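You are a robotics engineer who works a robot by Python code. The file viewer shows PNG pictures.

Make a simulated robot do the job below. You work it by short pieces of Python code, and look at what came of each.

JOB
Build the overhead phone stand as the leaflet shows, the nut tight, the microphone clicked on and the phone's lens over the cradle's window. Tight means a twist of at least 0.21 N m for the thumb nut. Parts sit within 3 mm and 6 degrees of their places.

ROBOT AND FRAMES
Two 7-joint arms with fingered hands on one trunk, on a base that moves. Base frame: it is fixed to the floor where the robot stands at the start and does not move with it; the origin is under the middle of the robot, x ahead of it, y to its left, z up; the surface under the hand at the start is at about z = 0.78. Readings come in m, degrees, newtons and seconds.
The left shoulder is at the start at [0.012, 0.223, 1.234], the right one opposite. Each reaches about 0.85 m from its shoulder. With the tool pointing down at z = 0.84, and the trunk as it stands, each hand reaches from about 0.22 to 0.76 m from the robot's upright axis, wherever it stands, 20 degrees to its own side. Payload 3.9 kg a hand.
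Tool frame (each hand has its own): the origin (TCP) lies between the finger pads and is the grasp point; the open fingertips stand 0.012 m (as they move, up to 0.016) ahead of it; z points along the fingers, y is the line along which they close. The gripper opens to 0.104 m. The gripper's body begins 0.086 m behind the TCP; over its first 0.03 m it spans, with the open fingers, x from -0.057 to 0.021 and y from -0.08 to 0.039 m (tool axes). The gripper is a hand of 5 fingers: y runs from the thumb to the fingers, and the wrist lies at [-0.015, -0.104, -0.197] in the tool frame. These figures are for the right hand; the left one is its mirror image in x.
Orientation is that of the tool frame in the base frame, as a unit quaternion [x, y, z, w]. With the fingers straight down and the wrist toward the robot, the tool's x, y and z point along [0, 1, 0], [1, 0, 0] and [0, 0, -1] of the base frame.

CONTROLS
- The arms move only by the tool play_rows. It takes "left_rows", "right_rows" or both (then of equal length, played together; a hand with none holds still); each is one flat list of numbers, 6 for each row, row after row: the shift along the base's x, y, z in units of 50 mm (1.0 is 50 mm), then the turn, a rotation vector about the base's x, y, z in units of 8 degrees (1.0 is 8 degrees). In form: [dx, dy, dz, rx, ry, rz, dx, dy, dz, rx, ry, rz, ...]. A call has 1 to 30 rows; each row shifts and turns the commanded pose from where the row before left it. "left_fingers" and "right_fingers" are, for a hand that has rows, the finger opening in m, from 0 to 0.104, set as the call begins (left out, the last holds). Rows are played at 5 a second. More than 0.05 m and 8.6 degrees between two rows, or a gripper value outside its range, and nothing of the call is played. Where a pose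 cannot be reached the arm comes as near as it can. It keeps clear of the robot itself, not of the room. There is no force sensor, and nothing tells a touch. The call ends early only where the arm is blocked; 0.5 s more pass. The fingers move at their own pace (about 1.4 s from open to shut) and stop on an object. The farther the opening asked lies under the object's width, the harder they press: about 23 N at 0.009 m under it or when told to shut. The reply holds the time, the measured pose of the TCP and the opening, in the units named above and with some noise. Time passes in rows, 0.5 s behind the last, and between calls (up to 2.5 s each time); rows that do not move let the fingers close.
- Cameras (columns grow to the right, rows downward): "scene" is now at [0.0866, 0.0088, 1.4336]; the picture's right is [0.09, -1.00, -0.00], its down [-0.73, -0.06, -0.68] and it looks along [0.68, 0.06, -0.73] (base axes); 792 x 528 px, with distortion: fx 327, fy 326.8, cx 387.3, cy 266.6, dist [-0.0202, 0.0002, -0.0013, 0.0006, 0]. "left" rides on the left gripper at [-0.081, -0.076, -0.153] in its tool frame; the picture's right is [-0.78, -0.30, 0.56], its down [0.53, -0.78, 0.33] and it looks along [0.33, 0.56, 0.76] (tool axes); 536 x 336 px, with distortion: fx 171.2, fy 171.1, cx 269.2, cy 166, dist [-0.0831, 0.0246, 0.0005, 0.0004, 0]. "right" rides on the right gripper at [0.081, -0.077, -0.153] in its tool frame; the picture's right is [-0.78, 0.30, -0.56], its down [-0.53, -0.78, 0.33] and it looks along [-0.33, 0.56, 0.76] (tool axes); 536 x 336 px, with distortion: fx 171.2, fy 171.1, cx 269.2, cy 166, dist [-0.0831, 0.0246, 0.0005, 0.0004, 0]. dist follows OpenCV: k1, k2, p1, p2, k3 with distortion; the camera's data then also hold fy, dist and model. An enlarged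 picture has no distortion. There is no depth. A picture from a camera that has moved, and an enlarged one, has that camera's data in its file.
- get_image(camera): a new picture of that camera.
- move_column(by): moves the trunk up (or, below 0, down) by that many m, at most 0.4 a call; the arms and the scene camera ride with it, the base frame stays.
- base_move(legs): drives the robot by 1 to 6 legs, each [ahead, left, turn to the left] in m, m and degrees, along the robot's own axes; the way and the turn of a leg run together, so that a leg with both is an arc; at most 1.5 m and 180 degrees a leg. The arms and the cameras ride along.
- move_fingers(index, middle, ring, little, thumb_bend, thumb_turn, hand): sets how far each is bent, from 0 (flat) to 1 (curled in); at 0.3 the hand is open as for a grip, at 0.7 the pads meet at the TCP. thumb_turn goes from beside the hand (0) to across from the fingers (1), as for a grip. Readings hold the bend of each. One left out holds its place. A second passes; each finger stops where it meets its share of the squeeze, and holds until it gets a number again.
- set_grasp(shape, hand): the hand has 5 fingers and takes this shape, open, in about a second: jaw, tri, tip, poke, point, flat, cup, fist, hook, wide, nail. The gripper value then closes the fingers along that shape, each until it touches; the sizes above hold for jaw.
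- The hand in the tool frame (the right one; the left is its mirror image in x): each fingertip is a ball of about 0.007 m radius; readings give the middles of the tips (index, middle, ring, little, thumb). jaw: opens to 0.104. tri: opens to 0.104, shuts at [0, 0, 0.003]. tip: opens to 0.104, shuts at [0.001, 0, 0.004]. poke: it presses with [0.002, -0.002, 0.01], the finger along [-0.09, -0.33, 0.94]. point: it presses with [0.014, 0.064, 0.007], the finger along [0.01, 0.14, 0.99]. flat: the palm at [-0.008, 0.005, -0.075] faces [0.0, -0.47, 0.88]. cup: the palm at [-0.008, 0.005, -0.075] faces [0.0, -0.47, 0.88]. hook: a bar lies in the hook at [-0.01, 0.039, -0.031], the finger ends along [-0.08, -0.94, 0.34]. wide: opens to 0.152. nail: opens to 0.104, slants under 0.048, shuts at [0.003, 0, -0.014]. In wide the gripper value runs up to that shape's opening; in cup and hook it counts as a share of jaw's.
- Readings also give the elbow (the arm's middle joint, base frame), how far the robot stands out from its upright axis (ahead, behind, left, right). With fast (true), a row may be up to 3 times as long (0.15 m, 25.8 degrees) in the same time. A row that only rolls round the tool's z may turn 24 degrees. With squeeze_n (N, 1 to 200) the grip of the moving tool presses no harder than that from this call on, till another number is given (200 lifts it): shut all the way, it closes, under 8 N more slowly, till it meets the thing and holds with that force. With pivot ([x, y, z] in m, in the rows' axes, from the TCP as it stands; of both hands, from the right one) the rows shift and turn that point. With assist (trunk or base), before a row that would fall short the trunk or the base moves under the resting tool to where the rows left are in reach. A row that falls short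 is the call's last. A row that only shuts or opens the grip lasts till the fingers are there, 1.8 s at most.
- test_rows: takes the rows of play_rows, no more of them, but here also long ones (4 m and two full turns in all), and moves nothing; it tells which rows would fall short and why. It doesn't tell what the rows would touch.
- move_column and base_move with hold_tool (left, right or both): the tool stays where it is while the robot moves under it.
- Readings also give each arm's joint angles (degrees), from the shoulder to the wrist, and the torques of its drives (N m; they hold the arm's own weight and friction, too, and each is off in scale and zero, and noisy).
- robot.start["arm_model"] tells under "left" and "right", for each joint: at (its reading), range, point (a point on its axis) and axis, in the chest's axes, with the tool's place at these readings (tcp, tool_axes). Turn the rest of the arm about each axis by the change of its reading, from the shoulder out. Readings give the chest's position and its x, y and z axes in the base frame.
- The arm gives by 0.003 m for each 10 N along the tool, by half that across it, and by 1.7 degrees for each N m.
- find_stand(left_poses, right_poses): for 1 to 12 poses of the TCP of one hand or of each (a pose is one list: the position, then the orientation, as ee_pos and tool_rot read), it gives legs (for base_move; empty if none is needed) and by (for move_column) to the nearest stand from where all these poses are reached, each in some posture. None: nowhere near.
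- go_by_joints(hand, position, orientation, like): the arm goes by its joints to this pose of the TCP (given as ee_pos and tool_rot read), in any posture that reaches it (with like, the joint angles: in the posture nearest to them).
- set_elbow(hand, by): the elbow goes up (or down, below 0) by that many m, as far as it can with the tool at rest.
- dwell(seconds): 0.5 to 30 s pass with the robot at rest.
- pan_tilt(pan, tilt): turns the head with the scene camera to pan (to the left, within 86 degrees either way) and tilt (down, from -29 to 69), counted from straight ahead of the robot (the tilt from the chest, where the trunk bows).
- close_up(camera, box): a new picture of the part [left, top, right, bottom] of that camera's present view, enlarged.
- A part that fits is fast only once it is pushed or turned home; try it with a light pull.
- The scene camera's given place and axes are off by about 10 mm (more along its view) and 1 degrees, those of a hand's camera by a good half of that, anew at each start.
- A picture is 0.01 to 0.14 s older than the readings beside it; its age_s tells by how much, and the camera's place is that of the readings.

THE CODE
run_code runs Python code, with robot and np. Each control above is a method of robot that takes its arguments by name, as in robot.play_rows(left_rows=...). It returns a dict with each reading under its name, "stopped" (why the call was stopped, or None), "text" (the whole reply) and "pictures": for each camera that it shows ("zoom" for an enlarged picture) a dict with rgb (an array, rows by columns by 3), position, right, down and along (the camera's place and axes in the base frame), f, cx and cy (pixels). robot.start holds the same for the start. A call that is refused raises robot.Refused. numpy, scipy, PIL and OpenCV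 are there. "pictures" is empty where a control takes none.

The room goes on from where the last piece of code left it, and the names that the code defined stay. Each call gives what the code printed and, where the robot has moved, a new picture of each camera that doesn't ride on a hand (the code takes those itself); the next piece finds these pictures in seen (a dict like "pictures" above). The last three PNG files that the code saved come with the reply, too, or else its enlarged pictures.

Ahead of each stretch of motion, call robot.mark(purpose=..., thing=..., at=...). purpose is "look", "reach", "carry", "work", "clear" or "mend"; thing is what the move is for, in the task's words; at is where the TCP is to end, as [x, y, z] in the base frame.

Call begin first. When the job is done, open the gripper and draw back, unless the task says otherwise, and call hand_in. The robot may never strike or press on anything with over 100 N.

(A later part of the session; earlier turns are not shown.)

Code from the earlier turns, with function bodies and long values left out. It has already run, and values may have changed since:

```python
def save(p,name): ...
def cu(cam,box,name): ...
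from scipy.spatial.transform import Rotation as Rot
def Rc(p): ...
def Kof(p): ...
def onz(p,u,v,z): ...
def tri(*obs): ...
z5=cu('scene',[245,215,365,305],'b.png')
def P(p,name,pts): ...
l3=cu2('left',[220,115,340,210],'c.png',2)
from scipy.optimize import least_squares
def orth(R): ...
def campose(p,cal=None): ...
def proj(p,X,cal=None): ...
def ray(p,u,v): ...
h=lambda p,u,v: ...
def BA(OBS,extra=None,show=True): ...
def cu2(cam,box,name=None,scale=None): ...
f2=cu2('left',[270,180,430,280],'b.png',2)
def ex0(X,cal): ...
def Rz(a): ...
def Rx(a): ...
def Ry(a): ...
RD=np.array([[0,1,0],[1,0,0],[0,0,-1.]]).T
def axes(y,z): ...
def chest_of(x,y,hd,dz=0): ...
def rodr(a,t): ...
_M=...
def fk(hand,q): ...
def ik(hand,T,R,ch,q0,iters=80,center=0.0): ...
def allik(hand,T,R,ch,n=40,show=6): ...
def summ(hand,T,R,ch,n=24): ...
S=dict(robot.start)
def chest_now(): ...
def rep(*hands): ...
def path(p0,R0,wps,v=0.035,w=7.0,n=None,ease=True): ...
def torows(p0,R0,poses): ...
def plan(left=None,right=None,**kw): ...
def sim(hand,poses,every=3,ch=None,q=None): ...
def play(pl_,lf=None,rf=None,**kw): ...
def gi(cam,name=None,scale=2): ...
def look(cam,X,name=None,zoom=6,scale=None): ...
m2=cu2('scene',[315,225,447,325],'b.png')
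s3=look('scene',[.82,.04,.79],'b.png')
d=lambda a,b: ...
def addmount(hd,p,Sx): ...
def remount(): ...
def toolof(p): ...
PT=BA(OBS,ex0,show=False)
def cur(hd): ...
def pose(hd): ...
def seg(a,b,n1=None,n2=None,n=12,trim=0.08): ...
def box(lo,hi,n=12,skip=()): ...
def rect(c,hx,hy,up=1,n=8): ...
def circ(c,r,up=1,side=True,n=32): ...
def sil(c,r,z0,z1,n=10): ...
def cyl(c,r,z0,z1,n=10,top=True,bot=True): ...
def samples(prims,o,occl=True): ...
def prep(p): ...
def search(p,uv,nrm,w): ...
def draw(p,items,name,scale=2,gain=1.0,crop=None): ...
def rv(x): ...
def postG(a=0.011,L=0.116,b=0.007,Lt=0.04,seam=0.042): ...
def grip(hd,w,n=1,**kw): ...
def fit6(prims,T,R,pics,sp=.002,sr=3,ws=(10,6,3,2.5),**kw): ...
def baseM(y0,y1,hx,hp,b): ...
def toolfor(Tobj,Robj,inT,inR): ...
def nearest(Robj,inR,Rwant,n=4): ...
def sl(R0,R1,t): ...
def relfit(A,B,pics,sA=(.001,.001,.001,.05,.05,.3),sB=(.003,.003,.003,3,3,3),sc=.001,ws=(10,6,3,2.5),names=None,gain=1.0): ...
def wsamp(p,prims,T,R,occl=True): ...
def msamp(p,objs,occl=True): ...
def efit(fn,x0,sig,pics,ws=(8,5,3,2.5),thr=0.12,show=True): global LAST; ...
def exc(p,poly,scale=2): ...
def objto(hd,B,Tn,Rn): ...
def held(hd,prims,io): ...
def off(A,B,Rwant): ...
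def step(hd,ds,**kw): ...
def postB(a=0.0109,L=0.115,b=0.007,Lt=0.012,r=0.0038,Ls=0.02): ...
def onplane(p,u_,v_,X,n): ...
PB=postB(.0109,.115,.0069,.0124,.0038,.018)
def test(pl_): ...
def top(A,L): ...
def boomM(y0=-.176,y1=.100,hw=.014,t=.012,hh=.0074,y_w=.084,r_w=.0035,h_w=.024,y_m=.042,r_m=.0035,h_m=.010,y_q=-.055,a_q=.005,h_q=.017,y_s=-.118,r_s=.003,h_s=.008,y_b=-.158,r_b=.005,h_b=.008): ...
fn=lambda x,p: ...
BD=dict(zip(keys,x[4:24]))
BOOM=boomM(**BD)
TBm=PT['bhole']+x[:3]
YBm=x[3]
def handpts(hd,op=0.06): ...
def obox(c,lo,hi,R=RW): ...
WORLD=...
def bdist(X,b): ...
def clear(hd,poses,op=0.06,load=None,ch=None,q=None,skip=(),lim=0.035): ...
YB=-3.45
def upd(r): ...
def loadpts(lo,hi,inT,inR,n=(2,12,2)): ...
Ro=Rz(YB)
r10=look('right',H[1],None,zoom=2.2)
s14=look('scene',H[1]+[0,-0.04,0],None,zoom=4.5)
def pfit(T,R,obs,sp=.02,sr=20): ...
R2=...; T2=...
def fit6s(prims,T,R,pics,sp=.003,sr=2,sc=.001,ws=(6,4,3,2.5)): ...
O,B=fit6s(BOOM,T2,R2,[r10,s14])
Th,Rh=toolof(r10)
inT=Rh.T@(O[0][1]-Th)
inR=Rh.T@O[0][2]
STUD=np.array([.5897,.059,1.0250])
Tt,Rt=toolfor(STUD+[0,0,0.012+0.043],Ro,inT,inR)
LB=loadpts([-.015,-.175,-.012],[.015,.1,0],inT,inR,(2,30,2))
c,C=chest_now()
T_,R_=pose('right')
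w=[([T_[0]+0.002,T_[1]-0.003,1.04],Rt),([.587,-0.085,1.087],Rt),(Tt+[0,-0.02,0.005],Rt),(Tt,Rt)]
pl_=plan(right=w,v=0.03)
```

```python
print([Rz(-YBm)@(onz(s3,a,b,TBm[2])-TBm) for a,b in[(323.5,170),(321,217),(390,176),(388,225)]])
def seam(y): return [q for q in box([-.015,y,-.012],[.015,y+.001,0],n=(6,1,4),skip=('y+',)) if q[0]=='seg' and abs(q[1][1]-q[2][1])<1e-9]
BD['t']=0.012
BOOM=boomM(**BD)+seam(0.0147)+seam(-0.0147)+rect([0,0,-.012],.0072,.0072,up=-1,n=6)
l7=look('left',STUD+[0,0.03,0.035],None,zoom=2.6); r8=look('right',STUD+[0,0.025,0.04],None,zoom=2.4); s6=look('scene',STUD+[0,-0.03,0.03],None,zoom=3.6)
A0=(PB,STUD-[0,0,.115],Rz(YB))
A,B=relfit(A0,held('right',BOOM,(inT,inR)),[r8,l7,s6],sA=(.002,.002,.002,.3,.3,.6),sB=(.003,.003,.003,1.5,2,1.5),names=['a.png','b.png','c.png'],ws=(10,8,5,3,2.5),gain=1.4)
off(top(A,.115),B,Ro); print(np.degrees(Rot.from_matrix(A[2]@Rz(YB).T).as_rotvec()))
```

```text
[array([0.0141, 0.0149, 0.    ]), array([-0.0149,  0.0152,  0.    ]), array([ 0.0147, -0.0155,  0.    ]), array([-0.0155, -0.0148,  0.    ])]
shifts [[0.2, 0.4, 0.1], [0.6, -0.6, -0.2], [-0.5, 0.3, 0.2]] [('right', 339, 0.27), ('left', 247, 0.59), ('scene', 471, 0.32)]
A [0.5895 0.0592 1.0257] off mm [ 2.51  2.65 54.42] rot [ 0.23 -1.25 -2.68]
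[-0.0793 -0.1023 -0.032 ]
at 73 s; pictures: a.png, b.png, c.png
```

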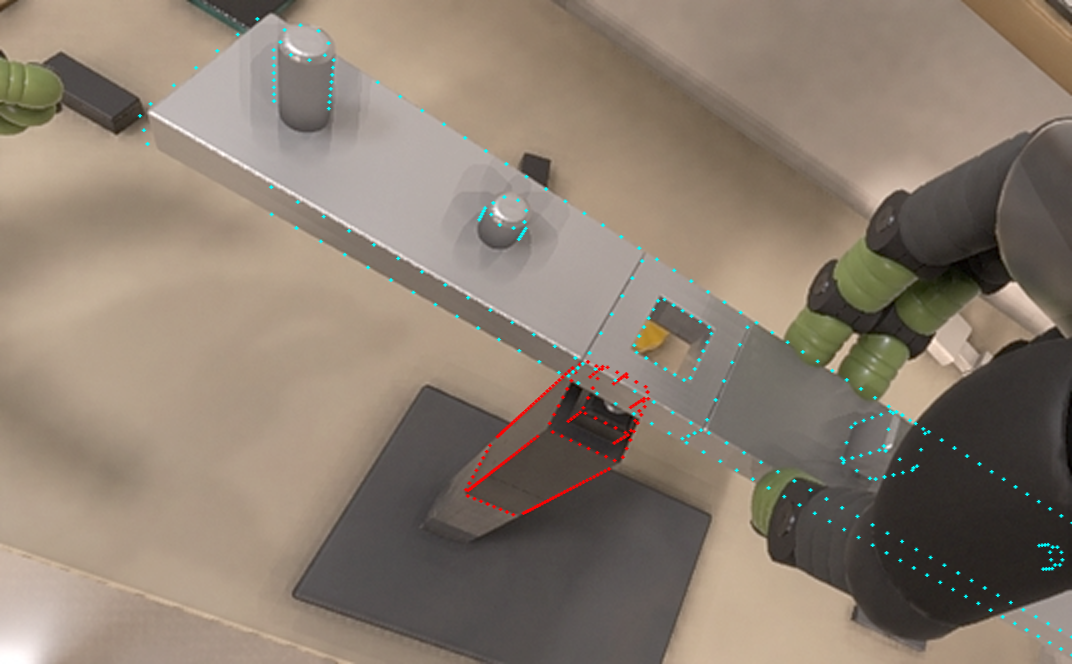

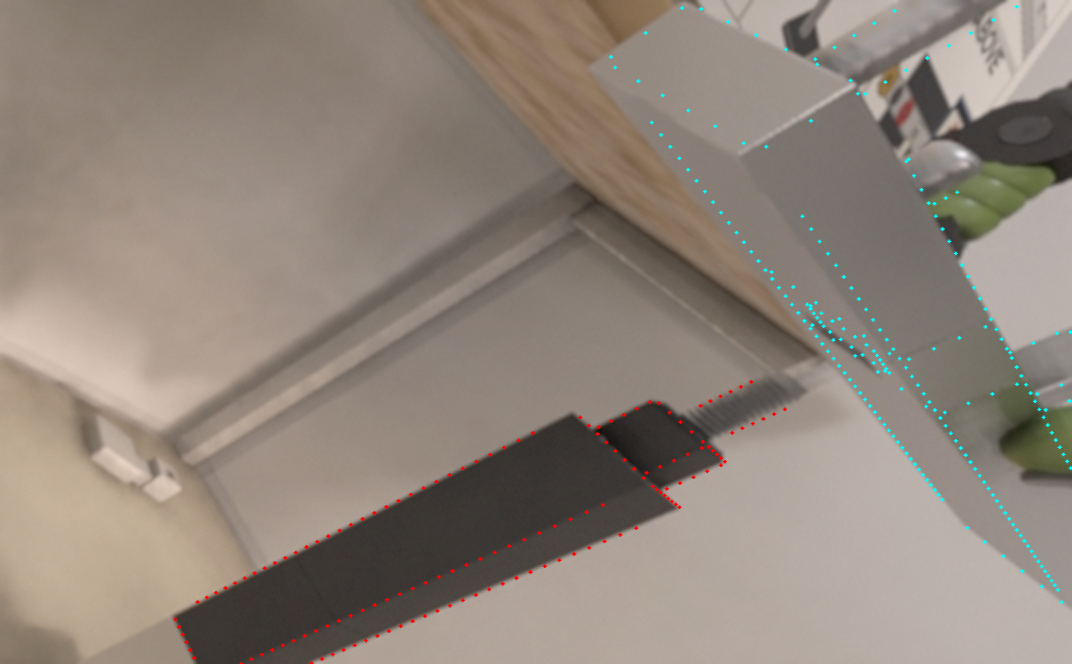

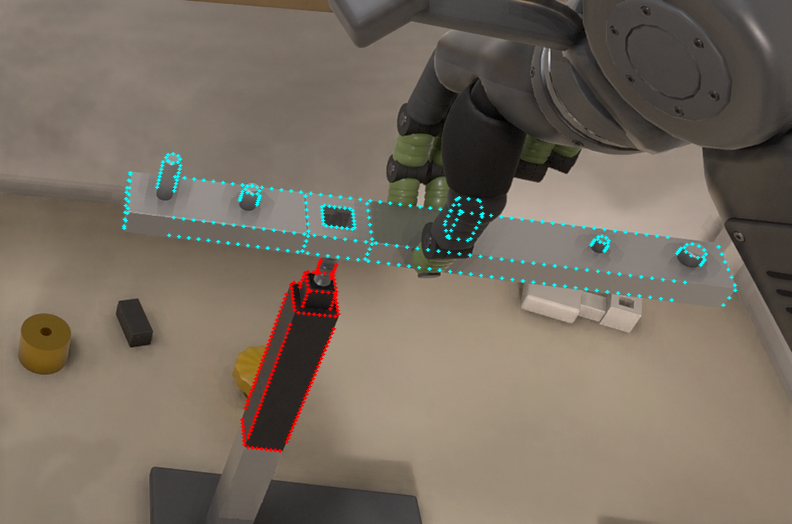

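```python
def boomF(t=.013,hw=.015,y1=.1,y0=-.1753):
    D=dict(BD); D.update(t=t,hw=hw,y1=y1,y0=y0)
    sm=lambda y:[q for q in box([-hw,y,-t],[hw,y+.001,0],n=(6,1,4),skip=('y+',)) if q[0]=='seg' and abs(q[1][1]-q[2][1])<1e-9]
    return boomM(**D)+sm(.015)+sm(-.015)+rect([0,0,-t],.0072,.0072,up=-1,n=6)
T2,R2=pfit(B[1],B[2],[(h(l7,742,153),[-.015,.1,-.013]),(h(l7,852,85),[-.015,.1,0]),(h(l7,592,68),[.015,.1,-.013]),(h(l7,966,523),[.015,-.175,-.013]),(h(r8,149,113),[-.015,.1,0]),(h(r8,270,15),[.015,.1,0]),(h(r8,673,339),[0,0,0]),((s6,338,217),[0,0,0]),((s6,126,211),[-.015,.1,0]),((s6,735,287),[-.015,-.175,0])],sp=.003,sr=3)
pics=[r8,l7,s6]; ids={id(p):i for i,p in enumerate(pics)}
def fn(x,p):
    s_=x[16+3*ids[id(p)]:19+3*ids[id(p)]] if p is not None else 0
    return [(PB,A[1]+x[:3]+s_,rv(x[3:6])@A[2]),(boomF(*x[12:16]),T2+x[6:9]+s_,rv(x[9:12])@R2)]
x=efit(fn,np.r_[np.zeros(12),.013,.015,.1,-.175,np.zeros(9)],np.r_[[.002]*3,.2,.2,.5,[.002]*3,1,2,1,.001,.0005,.001,.001,[.001]*9],pics,ws=(6,5,4,3,2.5),thr=0.07,show=False); print(LAST,x[12:16]*1000,x[16:]*1000)
for p,nm in zip(pics,'abc'): draw(p,fn(x,p),nm+'.png',scale=1 if p['cam']=='scene' else 2,gain=1.4)
A,B=fn(x,None); off(top(A,.115),B,Ro); BOOM=B[0]; BT=x[12]
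```

```text
pfit res 1.8
[('right', 365, 0.28), ('left', 326, 0.44), ('scene', 481, 0.25)] [  13.4796   15.0423   99.9466 -175.0204] [-0.0504  0.1953 -0.0964  0.1546 -0.0274  0.3318 -0.005  -0.1587 -0.3519]
A [0.5898 0.0593 1.0254] off mm [ 2.8   2.67 54.53] rot [-0.17 -0.87 -3.12]
at 73 s; pictures: a.png, b.png, c.png
```

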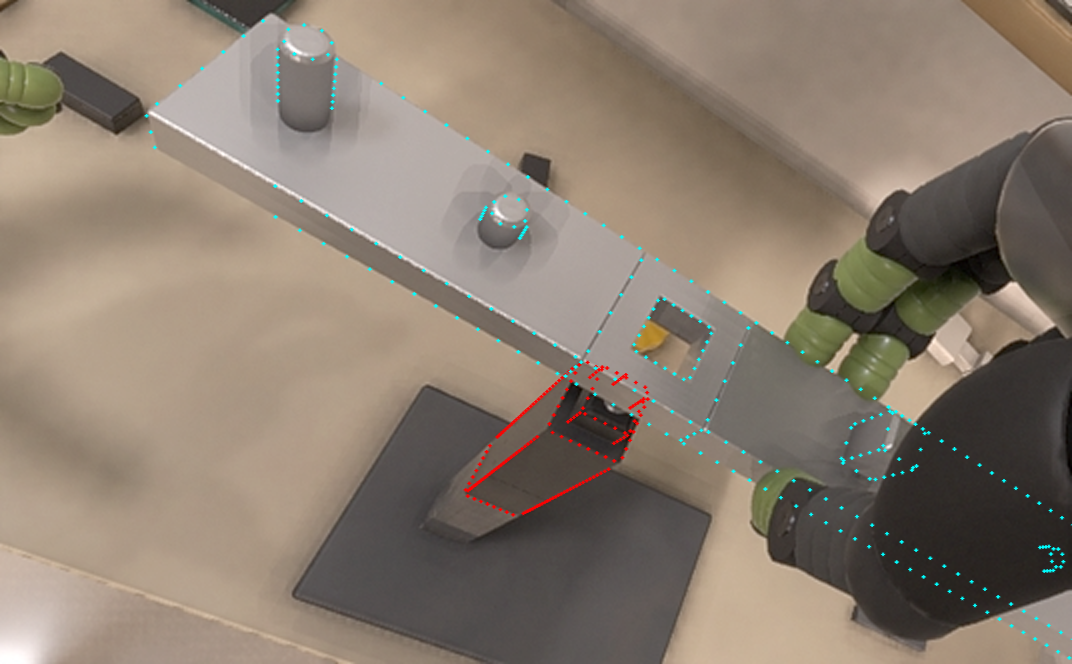

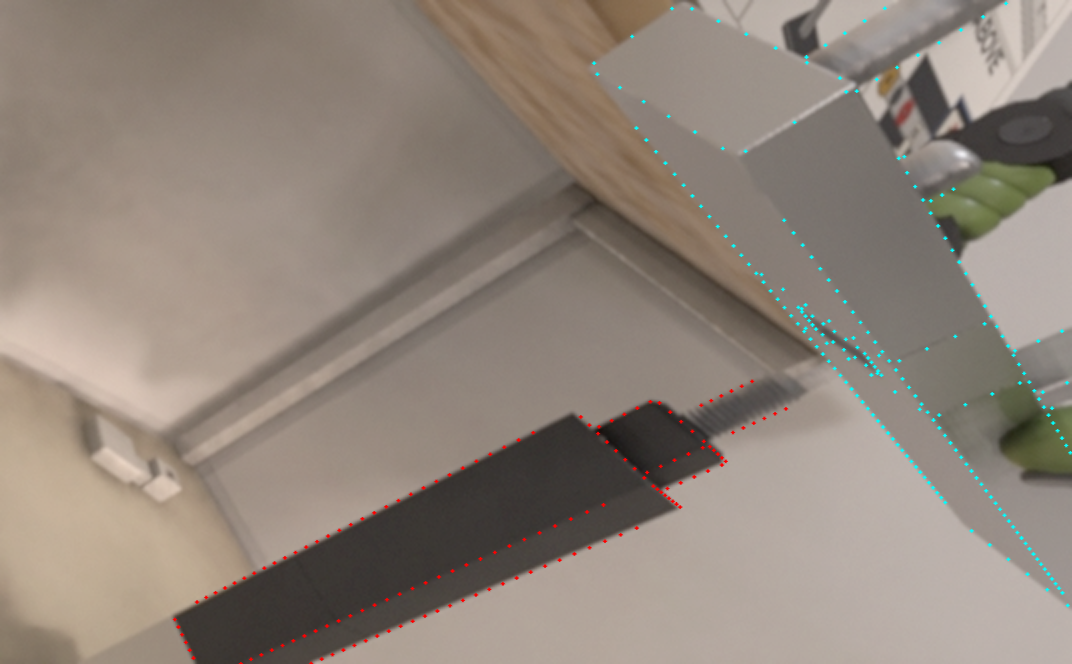

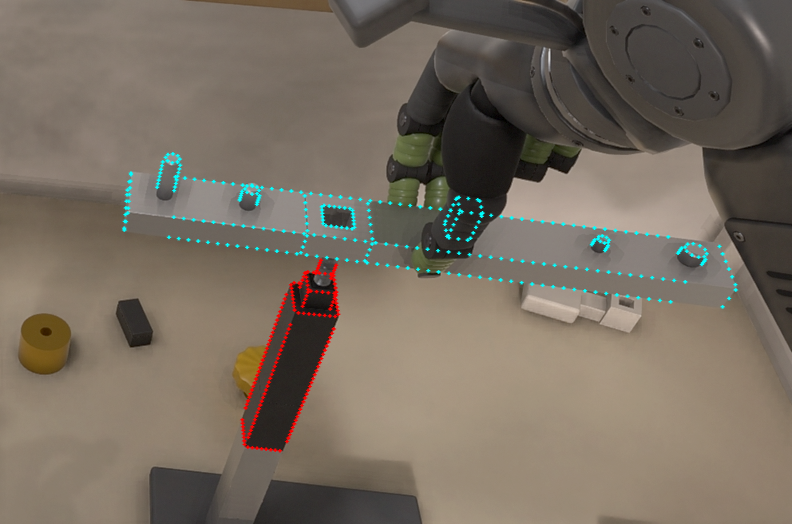

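```python
Ro=A[2].copy(); Ro=Rz(np.degrees(np.arctan2(Ro[1,0],Ro[0,0]))); TP=top(A,.115)[1]
tg1,io=objto('right',B,TP+[0,0,0.047],Ro); tg2,_=objto('right',B,TP+[0,0,0.030],Ro)
robot.mark(purpose='carry',thing='boom',at=tg2[0].tolist())
play(plan(right=[tg1,tg2],v=0.007)); rep('right')
def views3(z=0.02):
    return [look('right',STUD+[0,0.025,z],None,zoom=2.4),look('left',STUD+[0,0.03,z],None,zoom=2.6),look('scene',STUD+[0,-0.03,z],None,zoom=3.6)]
pics=views3()
A,B=relfit(A,held('right',BOOM,io),pics,sA=(.002,.002,.002,.2,.2,.3),sB=(.003,.003,.003,1,1,2),names=['a.png','b.png','c.png'],ws=(10,8,5,3,2.5),gain=1.4)
off(top(A,.115),B,Ro)
```

```text
right [0.589  0.015  1.0568] y [ 0.998 -0.057  0.015] z [ 0.016  0.015 -1.   ] open 0.0217 q [48.4, 35.6, -28.4, 113.6, 35.8, -102.8, 39.8] elb [0.3148, -0.1646, 1.0625]
t 74.4 stopped None base [0.0887, 0.241, -0.0] out [0.58, 0.336, 0.308, 0.485]
shifts [[-0.8, -0.2, 0.1], [0.5, -0.0, 0.4], [0.3, 0.1, -0.6]] [('right', 304, 0.3), ('left', 304, 0.49), ('scene', 424, 0.25)]
A [0.5897 0.0589 1.0252] off mm [ 0.33 -2.9  31.13] rot [-0.2  -0.57 -0.16]
at 74 s; pictures: scene, a.png, b.png, c.png
```

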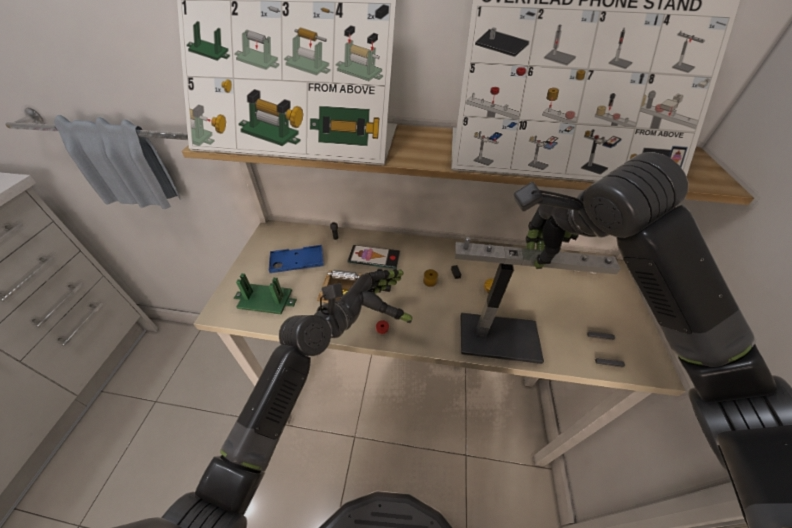

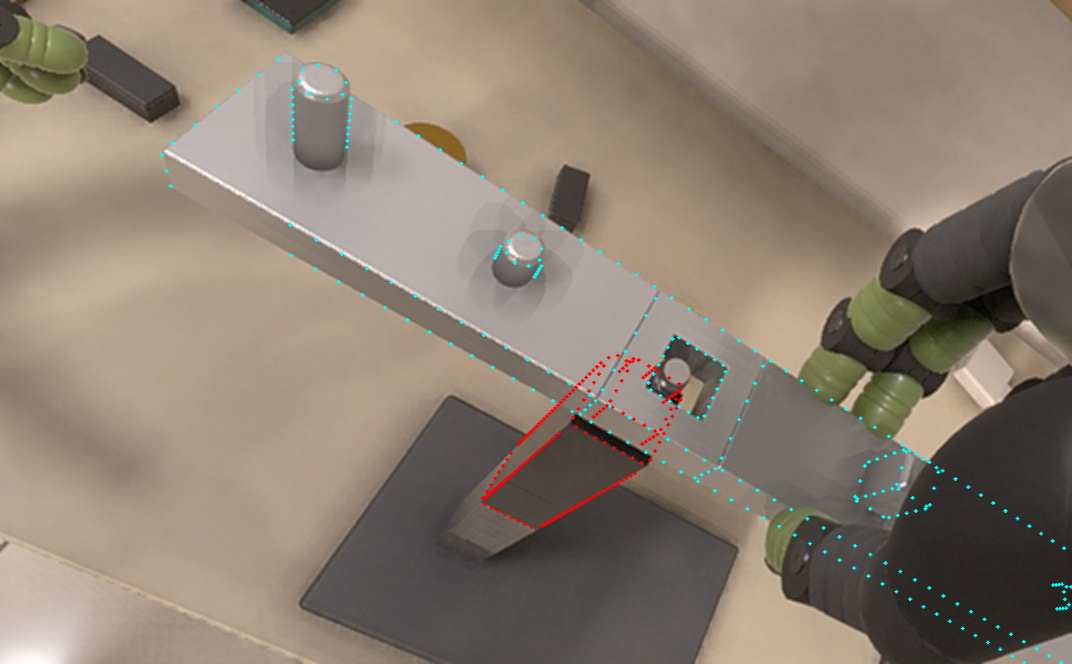

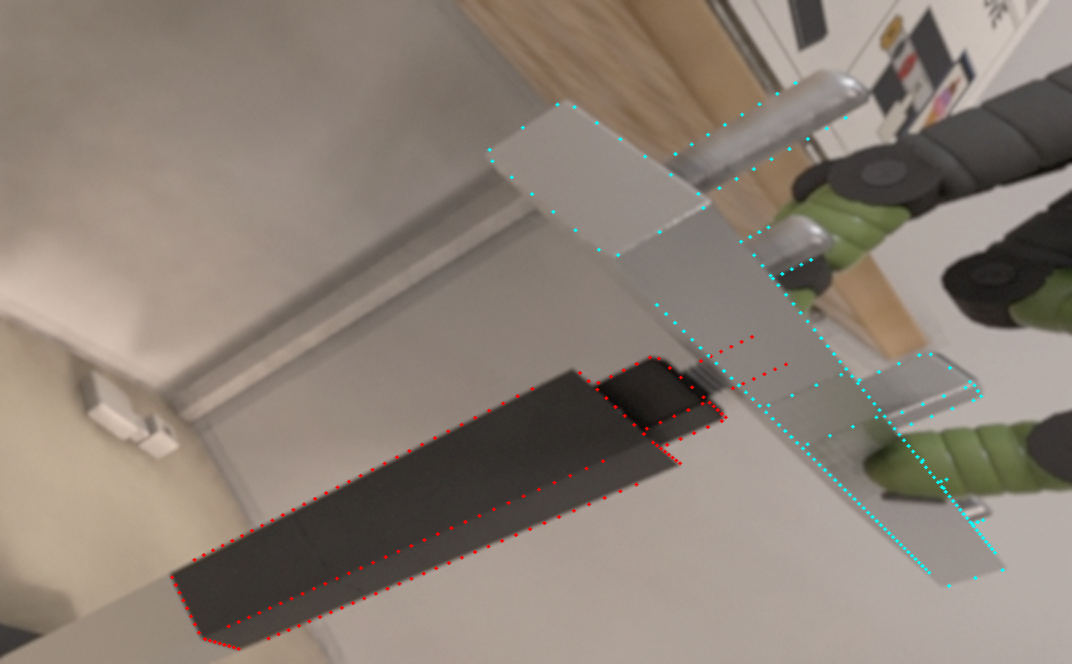

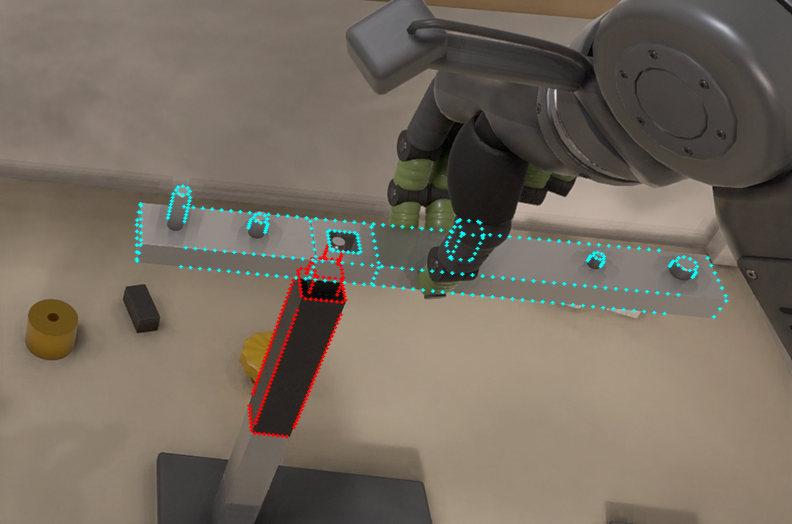

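```python
_,io=objto('right',B,TP,Ro)
step('right',[(-0.3,2.7,-2.0,0.2,0.4,0.1)]); rep('right')
pics=views3()
A,B=relfit(A,held('right',BOOM,io),pics,sA=(.002,.002,.002,.2,.2,.3),sB=(.003,.003,.003,1,1,2),ws=(8,5,3,2.5),names=['a.png'])
off(top(A,.115),B,Ro)
```

```text
right [0.5882 0.0198 1.0553] y [ 0.998 -0.057  0.006] z [ 0.007  0.016 -1.   ] open 0.0217 q [48.6, 35.1, -28.8, 113.3, 35.7, -103.3, 40.0] elb [0.3163, -0.1644, 1.0622]
t 74.9 stopped None base [0.0887, 0.241, -0.0] out [0.58, 0.336, 0.308, 0.482]
shifts [[-0.9, 0.8, 0.1], [0.6, -0.4, 0.4], [0.3, -0.4, -0.5]] [('right', 301, 0.31), ('left', 297, 0.49), ('scene', 419, 0.25)]
A [0.5896 0.0596 1.0252] off mm [-0.36  0.16 29.66] rot [-0.21 -0.24  0.13]
at 75 s; pictures: scene, a.png
```

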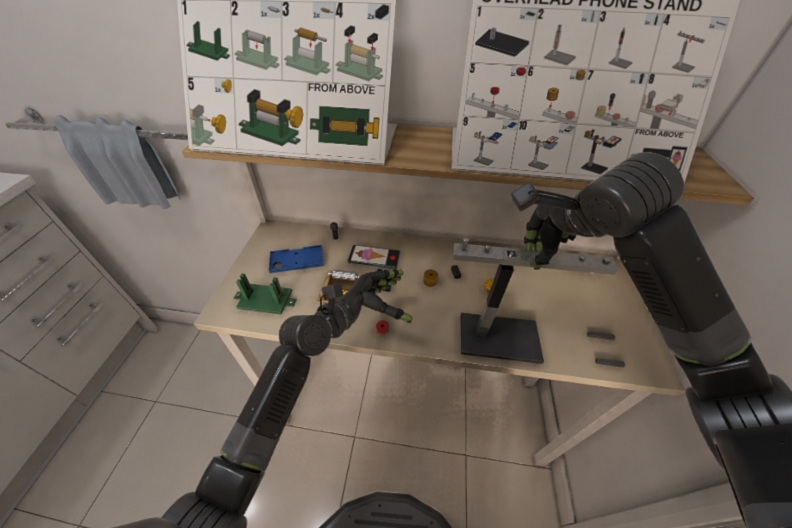

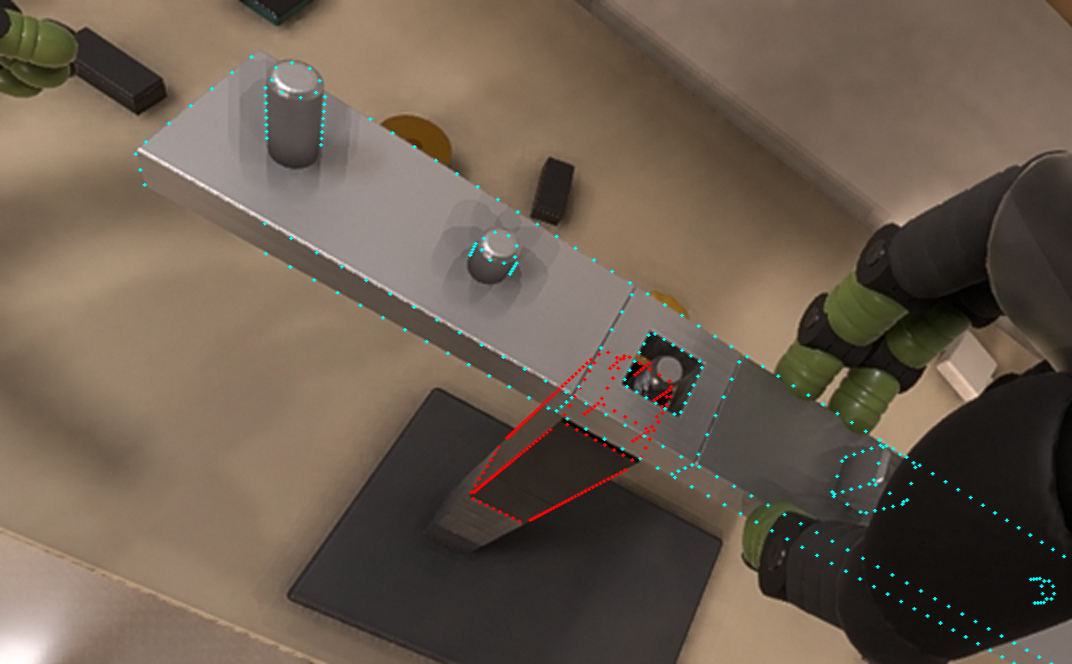

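```python
_,io=objto('right',B,TP,Ro)
step('right',[(0.3,0,-3),(0,0,-3),(0,0,-4),(0,0,-4),(0,0,-2.8)]); rep('right'); print(S['right_joint torques'])
pics=views3(); H=held('right',BOOM,io)
A,B=relfit(A,H,pics,sA=(.002,.002,.002,.2,.2,.3),sB=(.003,.003,.003,2,1,2),ws=(12,8,5,3,2.5),names=['a.png','b.png','c.png'],gain=1.3)
off(top(A,.115),B,Ro)
```

```text
right [0.5887 0.0174 1.0372] y [ 0.998 -0.057  0.007] z [ 0.008  0.015 -1.   ] open 0.0217 q [46.1, 35.6, -29.1, 113.5, 34.5, -100.9, 40.1] elb [0.3079, -0.1657, 1.0557]
t 76.3 stopped None base [0.0887, 0.241, -0.0] out [0.579, 0.336, 0.308, 0.485]
[10.71, 3.97, 3.85, 5.16, -0.33, 0.15, -0.16]
shifts [[-0.4, -0.4, -0.2], [0.3, 0.3, 0.7], [0.1, 0.2, -0.3]] [('right', 298, 0.32), ('left', 287, 0.51), ('scene', 411, 0.25)]
A [0.5894 0.0589 1.0251] off mm [-0.27 -0.46 13.8 ] rot [ 2.1  -0.22  0.04]
at 76 s; pictures: scene, a.png, b.png, c.png
```

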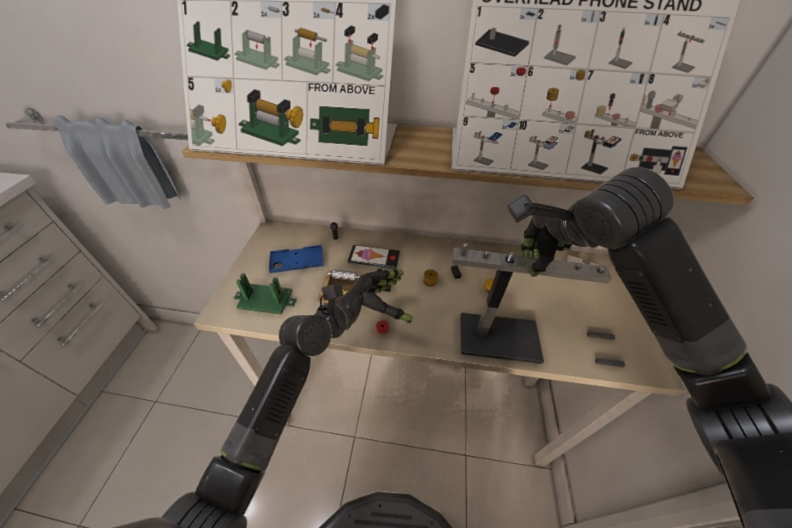

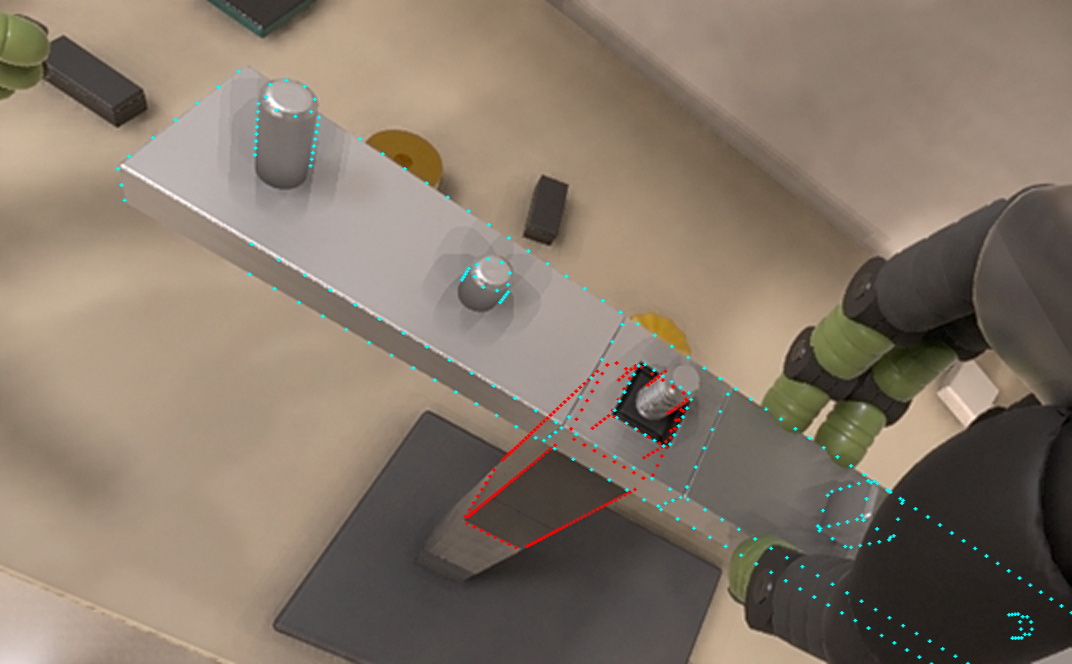

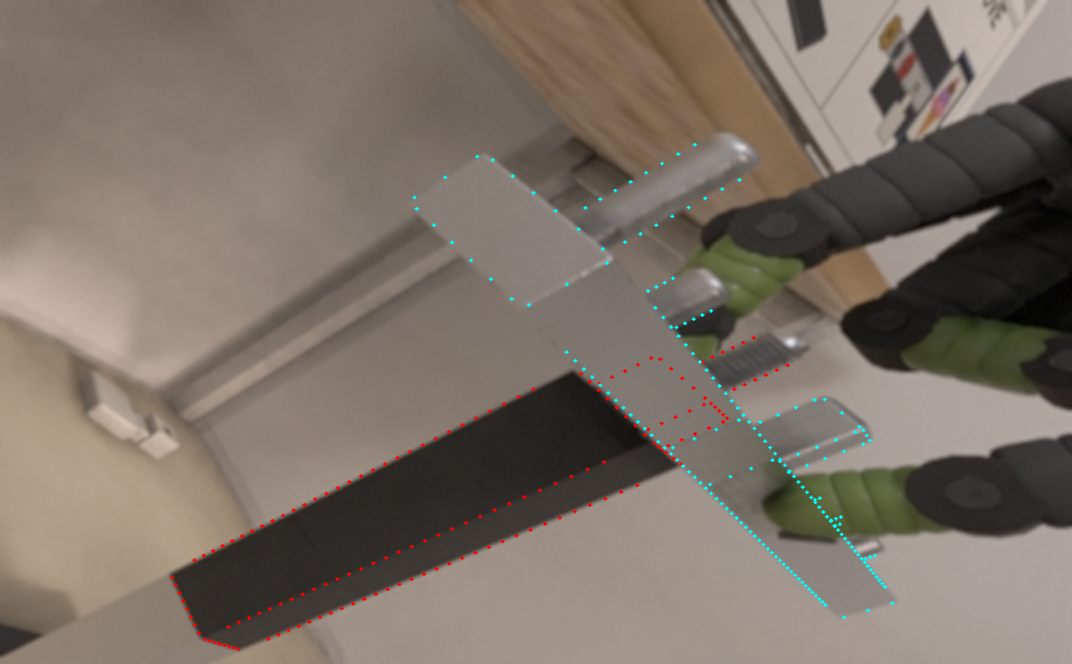

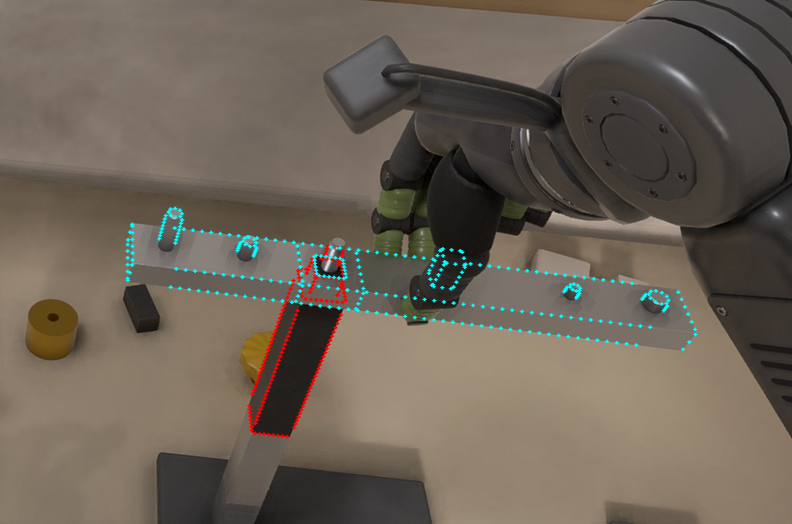

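```python
BOOMP=B; TP=top(A,.115)[1]
n1=look('scene',PT['nut'],None); 
def nutM(r=.017,hh=.011,rh=.004): return cyl([0,0],r,-hh,0,n=5)+circ([0,0,0],rh,1,False,12)
pics=[n1,z5,m2,l3,f2]; ids={id(p):i for i,p in enumerate(pics)}
fn=lambda x,p:(nutM(*x[3:6]),x[:3]+x[6+3*ids[id(p)]:9+3*ids[id(p)]],np.eye(3))
x=efit(fn,np.r_[PT['nut'],.017,.011,.004,np.zeros(15)],np.r_[[.003]*3,.002,.003,.001,[.0008]*15],pics,ws=(6,4,3,2.5),show=False); print(LAST,x[:6]); xN=x.copy()
uv=proj(n1,x[:3]).astype(int); draw(n1,[fn(x,n1)],'a.png',scale=4,crop=(uv[0]-80,uv[1]-60,uv[0]+80,uv[1]+70))
uv=proj(l3,x[:3]).astype(int); draw(l3,[fn(x,l3)],'b.png',scale=6,crop=(uv[0]-50,uv[1]-40,uv[0]+50,uv[1]+40))
for yaw in(40,20,0,-30,-60,-90,-120,-140,-160): print(yaw,summ('left',[.59,.059,1.055],Rz(yaw)@RD,chest_now(),12))
cu2('scene',[455,60,535,115],'c.png')
```

```text
[('scene', 68, 0.43), ('scene', 68, 0.3), ('scene', 68, 0.24), ('left', 64, 0.24), ('left', 65, 0.26)] [0.5913 0.2895 0.7974 0.0155 0.0104 0.0041]
40 none
20 low [ 90 -21 -84  56  49 -98  93] e[0.4  0.33 1.23] | best [ 90 -21 -84  56  49 -98  93] e[0.4  0.33 1.23]
0 low [  68  -21  -55   67   14 -101   59] e[0.38 0.33 1.13] | best [ 81 -15 -74  67  38 -94  73] e[0.41 0.36 1.19]
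-30 low [ 58 -21 -40  73  14 -93  22] e[0.36 0.33 1.09] | best [ 75  -9 -66  73  42 -82  42] e[0.41 0.4  1.16]
-60 low [ 59 -21 -31  68  29 -90 -11] e[0.37 0.34 1.09] | best [ 74  -7 -60  68  58 -75   4] e[0.41 0.41 1.15]
-90 low [ 68 -21 -28  50  49 -91 -43] e[0.39 0.34 1.13] | best [ 79 -10 -61  50  83 -75 -36] e[0.42 0.39 1.18]
-120 none
-140 none
-160 none
at 76 s; pictures: a.png, b.png, c.png
```

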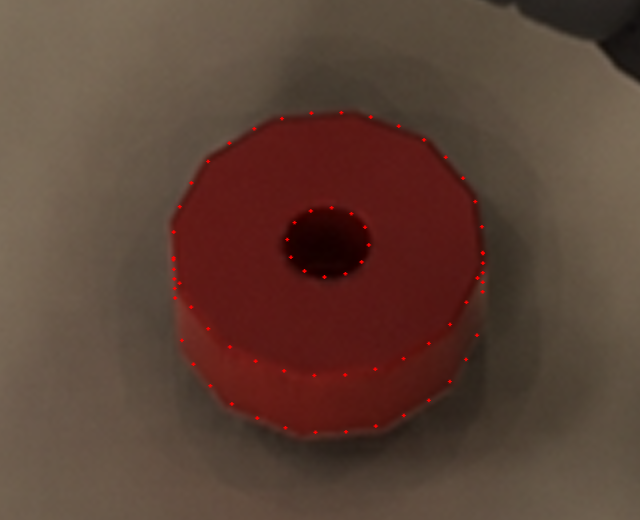

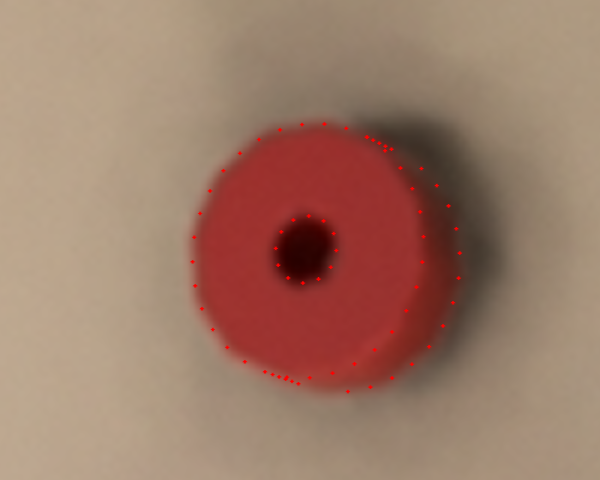

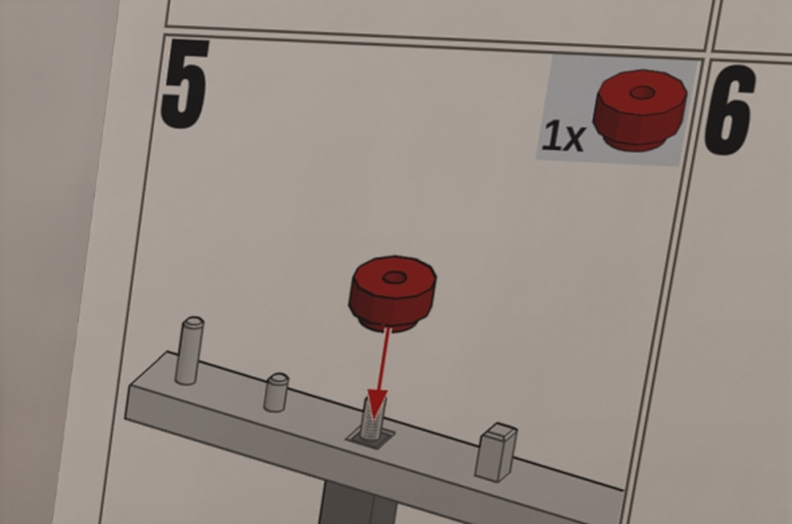

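```python
def stroke_range(ch,q0,z=1.055,y0=-45):
    T=[.59,.059,z]; q,e,pts=ik('left',T,Rz(y0)@RD,ch,q0); out=[]
    for sg in(1,-1):
        qq=q.copy(); yaw=y0
        while abs(yaw-y0)<150:
            q2,e,pts=ik('left',T,Rz(yaw+5*sg)@RD,ch,qq); rg=_M['left']['rg']; m=np.minimum(q2-rg[:,0],rg[:,1]-q2)
            if e>1e-3 or m.min()<4 or q2[3]<25: break
            qq=q2; yaw+=5*sg
        out.append((yaw,qq.round(0).astype(int).tolist()))
    return out
RH=Rz(YB)@axes([1,0,0],[0,1,0])
for st in [(0.089,0.241,0,0),(0.13,0.2,0,0),(0.17,0.2,0,0),(0.2,0.2,0,0),(0.17,0.15,0,0),(0.2,0.2,0,0.04)]:
    ch=chest_of(*st)
    for q0 in([60,0,-45,95,30,-90,20],[85,10,-80,95,60,-70,50]): print(st,stroke_range(ch,np.array(q0,float)))
    print('   right',summ('right',[.59,.055,.97],RH,ch,10))
```

```text
(0.089, 0.241, 0, 0) [(-15, [65, -18, -52, 72, 17, -96, 45]), (-100, [75, -18, -42, 42, 68, -87, -52])]
(0.089, 0.241, 0, 0) [(15, [90, -19, -86, 60, 51, -95, 91]), (-110, [86, -18, -68, 28, 101, -82, -66])]
   right low [ 15   2  26  86  83 -77  10] e[ 0.2  -0.    0.92] | best [ 10  24   0  86 109 -52   7] e[ 0.17 -0.12  0.94]
(0.13, 0.2, 0, 0) [(-5, [59, -15, -53, 88, 11, -109, 54]), (-135, [78, -17, -45, 37, 80, -105, -82])]
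(0.13, 0.2, 0, 0) [(30, [88, -15, -84, 72, 51, -111, 108]), (-140, [87, -16, -71, 31, 108, -99, -90])]
   right low [  6   1  20  97  84 -70  13] e[ 0.19 -0.03  0.91] | best [  4  34 -13  97 121 -35   3] e[ 0.18 -0.2   0.96]
(0.17, 0.2, 0, 0) [(-15, [56, -12, -54, 97, 15, -111, 49]), (-145, [74, -16, -47, 48, 84, -109, -82])]
(0.17, 0.2, 0, 0) [(15, [87, -10, -84, 88, 51, -108, 104]), (-160, [87, -18, -74, 35, 110, -107, -101])]
   right low [ -5  13  10 105  96 -57  14] e[ 0.18 -0.1   0.91] | best [  54   65 -100  105 -118  -35  -92] e[ 0.31 -0.31  1.14]
(0.2, 0.2, 0, 0) [(-25, [54, -11, -55, 104, 19, -110, 44]), (-145, [70, -14, -48, 60, 85, -109, -74])]
(0.2, 0.2, 0, 0) [(10, [87, -9, -84, 95, 51, -109, 105]), (-170, [86, -17, -75, 43, 112, -109, -103])]
   right low [ -6  -1  22 109  87 -72  14] e[ 0.2  -0.02  0.91] | best [-11  17   8 109 100 -52  12] e[ 0.17 -0.12  0.92]
(0.17, 0.15, 0, 0) [(-20, [54, -4, -51, 106, 20, -111, 44]), (-140, [69, -7, -46, 63, 85, -111, -73])]
(0.17, 0.15, 0, 0) [(15, [87, -1, -83, 98, 51, -110, 105]), (-165, [86, -9, -75, 47, 112, -109, -102])]
   right low [ -5   6   6 107  88 -55  16] e[ 0.18 -0.11  0.91] | best [  33   58  -73  107 -123  -22  -95] e[ 0.29 -0.34  1.08]
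(0.2, 0.2, 0, 0.04) [(-15, [49, -11, -58, 102, 10, -110, 51]), (-155, [70, -15, -54, 53, 86, -110, -87])]
(0.2, 0.2, 0, 0.04) [(10, [81, -9, -86, 95, 45, -109, 105]), (-175, [84, -19, -80, 39, 111, -108, -111])]
   right low [  1 -15  37 102  78 -88   4] e[0.23 0.05 0.95] | best [-11  14   8 102 103 -54   4] e[ 0.17 -0.1   0.96]
at 76 s; pictures: none, as the robot has not moved
```

```python
YB=float(np.degrees(np.arctan2(Ro[1,0],Ro[0,0]))); print(YB,TP)
RB=Rz(YB); BO=TP+[0,0,0.0135]
WORLD['post']=obox([TP[0],TP[1],0],[-.011,-.011,.79],[.011,.011,1.025],RB)
WORLD['stud']=obox(BO,[-.004,-.004,0],[.004,.004,.018],RB)
WORLD['boom']=obox(BO,[-.015,-.175,-.021],[.015,.1,.004],RB)
WORLD['sq']=obox(BO,[-.005,-.06,0],[.005,-.05,.017],RB); WORLD['pinW']=obox(BO,[-.004,.079,0],[.004,.087,.027],RB); WORLD['pinM']=obox(BO,[-.004,.039,0],[.004,.047,.012],RB)
SH={'left':'jaw','right':'tri'}
def handpts(hd,op=0.06):
    ty=op/2+0.007; Pn=[]
    if SH[hd]=='jaw': fs=[(0.006,.004),(-.011,.004),(-.028,0),(-.043,-.014)]
    else:
        fs=[(0.009,.0045),(-.009,.0045)]
        for x_ in(-.026,-.04): Pn+=[(x_,-.007,-.058,.008,'curl'),(x_,0.0,-.038,.011,'curl'),(x_,.022,-.032,.011,'curl'),(x_,.026,-.075,.014,'mcp')]
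    for x_,z_ in fs: Pn+=[(x_,ty,z_,.008,'tip'),(x_,0.012+ty*.85,-0.011,.009,'dip'),(x_,0.028+ty*.55,-0.028,.011,'pip'),(x_,0.026,-0.075,.014,'mcp')]
    Pn+=[(0,-ty,0.003,.008,'thumbtip'),(0,-0.02-ty*.6,-0.03,.012,'thumb'),(0.003,-0.04,-0.07,.02,'thumbbase'),(-.015,-.02,-.11,.04,'palm'),(-.015,-.06,-.14,.045,'flange'),(-.015,-.104,-.197,.06,'wrist'),(.082,-.077,-.153,.028,'cam'),(.045,-.075,-.155,.02,'bracket')]
    A_=np.array([q[:4] for q in Pn]); 
    if hd=='left': A_[:,0]*=-1
    return A_[:,:3],A_[:,3],[q[4] for q in Pn]
RH=RB@axes([1,0,0],[0,1,0]); T_,R_=pose('right')
HOLD=np.r_[TP[:2],0.965]-RH[:,2]*0.004
wr=[(T_+[0,-0.003,0.035],R_),([0.53,-0.03,1.075],sl(R_,RH,.45)),([0.50,-0.04,1.0],sl(R_,RH,.85)),([0.535,-0.015,0.965],RH),(HOLD-RH[:,2]*0.035,RH)]
NUT=xN[:3].copy(); RN=Rz(-15)@RD
wl=[([0.592,0.28,0.875],sl(pose('left')[1],RN,.65)),(NUT+[0,0,0.03],RN)]
pl_=plan(left=wl,right=wr); SH['left']='tri'
clear('right',pl_['right'][2:],op=0.06,lim=0.025); clear('left',pl_['left'],op=0.06,lim=0.03); test(pl_)
```

```text
-3.479019114221479 [0.5894 0.0589 1.0251]
right 16 rows; end q [ 14.  12.  20.  82.  93. -72.   9.] elbow [ 0.19 -0.06  0.93] ikerr 0.0 | {'boom/tip': (0.011, 7), 'sq/tip': (0.012, 2), 'boom/curl': (0.02, 6), 'boom/dip': (0.007, 7), 'boom/mcp': (0.023, 8), 'boom/pip': (0.002, 8)}
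left 18 rows; end q [ 29.  13. -40.  92.  12. -73.  27.] elbow [0.27 0.52 0.96] ikerr 0.0001 | {}
in reach
at 76 s; pictures: scene
```

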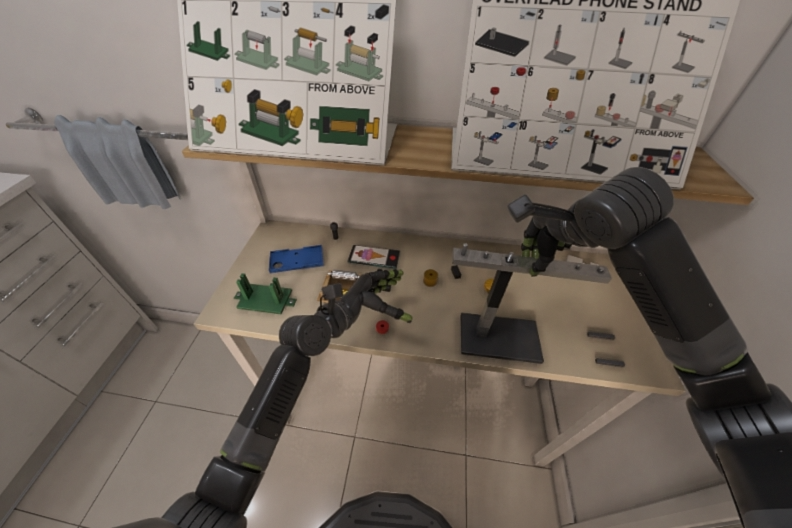

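```python
robot.mark(purpose='clear',thing='boom',at=T_.tolist())
grip('right',0.05); rep('right')
pics=views3()
A,B=relfit(A,BOOMP,pics,sA=(.002,.002,.002,.5,.5,.5),sB=(.002,.002,.002,3,1,2),ws=(12,8,5,3,2.5),names=['a.png','b.png','c.png'],gain=1.3)
off(top(A,.115),B,Ro)
T_,R_=pose('right')
wr=[(T_+[0,-0.003,0.038],R_),([0.51,-0.03,1.08],sl(R_,RH,.45)),([0.48,-0.04,1.0],sl(R_,RH,.85)),([0.52,-0.015,0.962],RH),(HOLD-RH[:,2]*0.035,RH)]
pl_=plan(left=wl,right=wr); clear('right',pl_['right'][2:],op=0.05,lim=0.025); test(pl_)
```

```text
right [0.5886 0.0175 1.037 ] y [ 0.998 -0.056  0.007] z [ 0.007  0.015 -1.   ] open 0.0487 q [46.1, 35.6, -29.2, 113.5, 34.5, -101.0, 40.1] elb [0.3079, -0.1657, 1.0557]
t 78.0 stopped None base [0.0887, 0.241, -0.0] out [0.579, 0.336, 0.308, 0.485]
shifts [[-0.4, -0.8, -0.1], [0.4, 0.1, 0.5], [0.1, -0.2, -0.2]] [('right', 305, 0.32), ('left', 311, 0.44), ('scene', 406, 0.21)]
A [0.5895 0.0566 1.0254] off mm [-0.16 -0.93 14.08] rot [4.33 0.07 0.04]
right 16 rows; end q [ 14.  11.  21.  82.  92. -72.   9.] elbow [ 0.19 -0.05  0.93] ikerr 0.0 | {'boom/tip': (0.021, 1), 'sq/tip': (0.012, 1), 'post/tip': (0.024, 15), 'post/thumbtip': (0.025, 15)}
in reach
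at 78 s; pictures: scene, a.png, b.png, c.png
```

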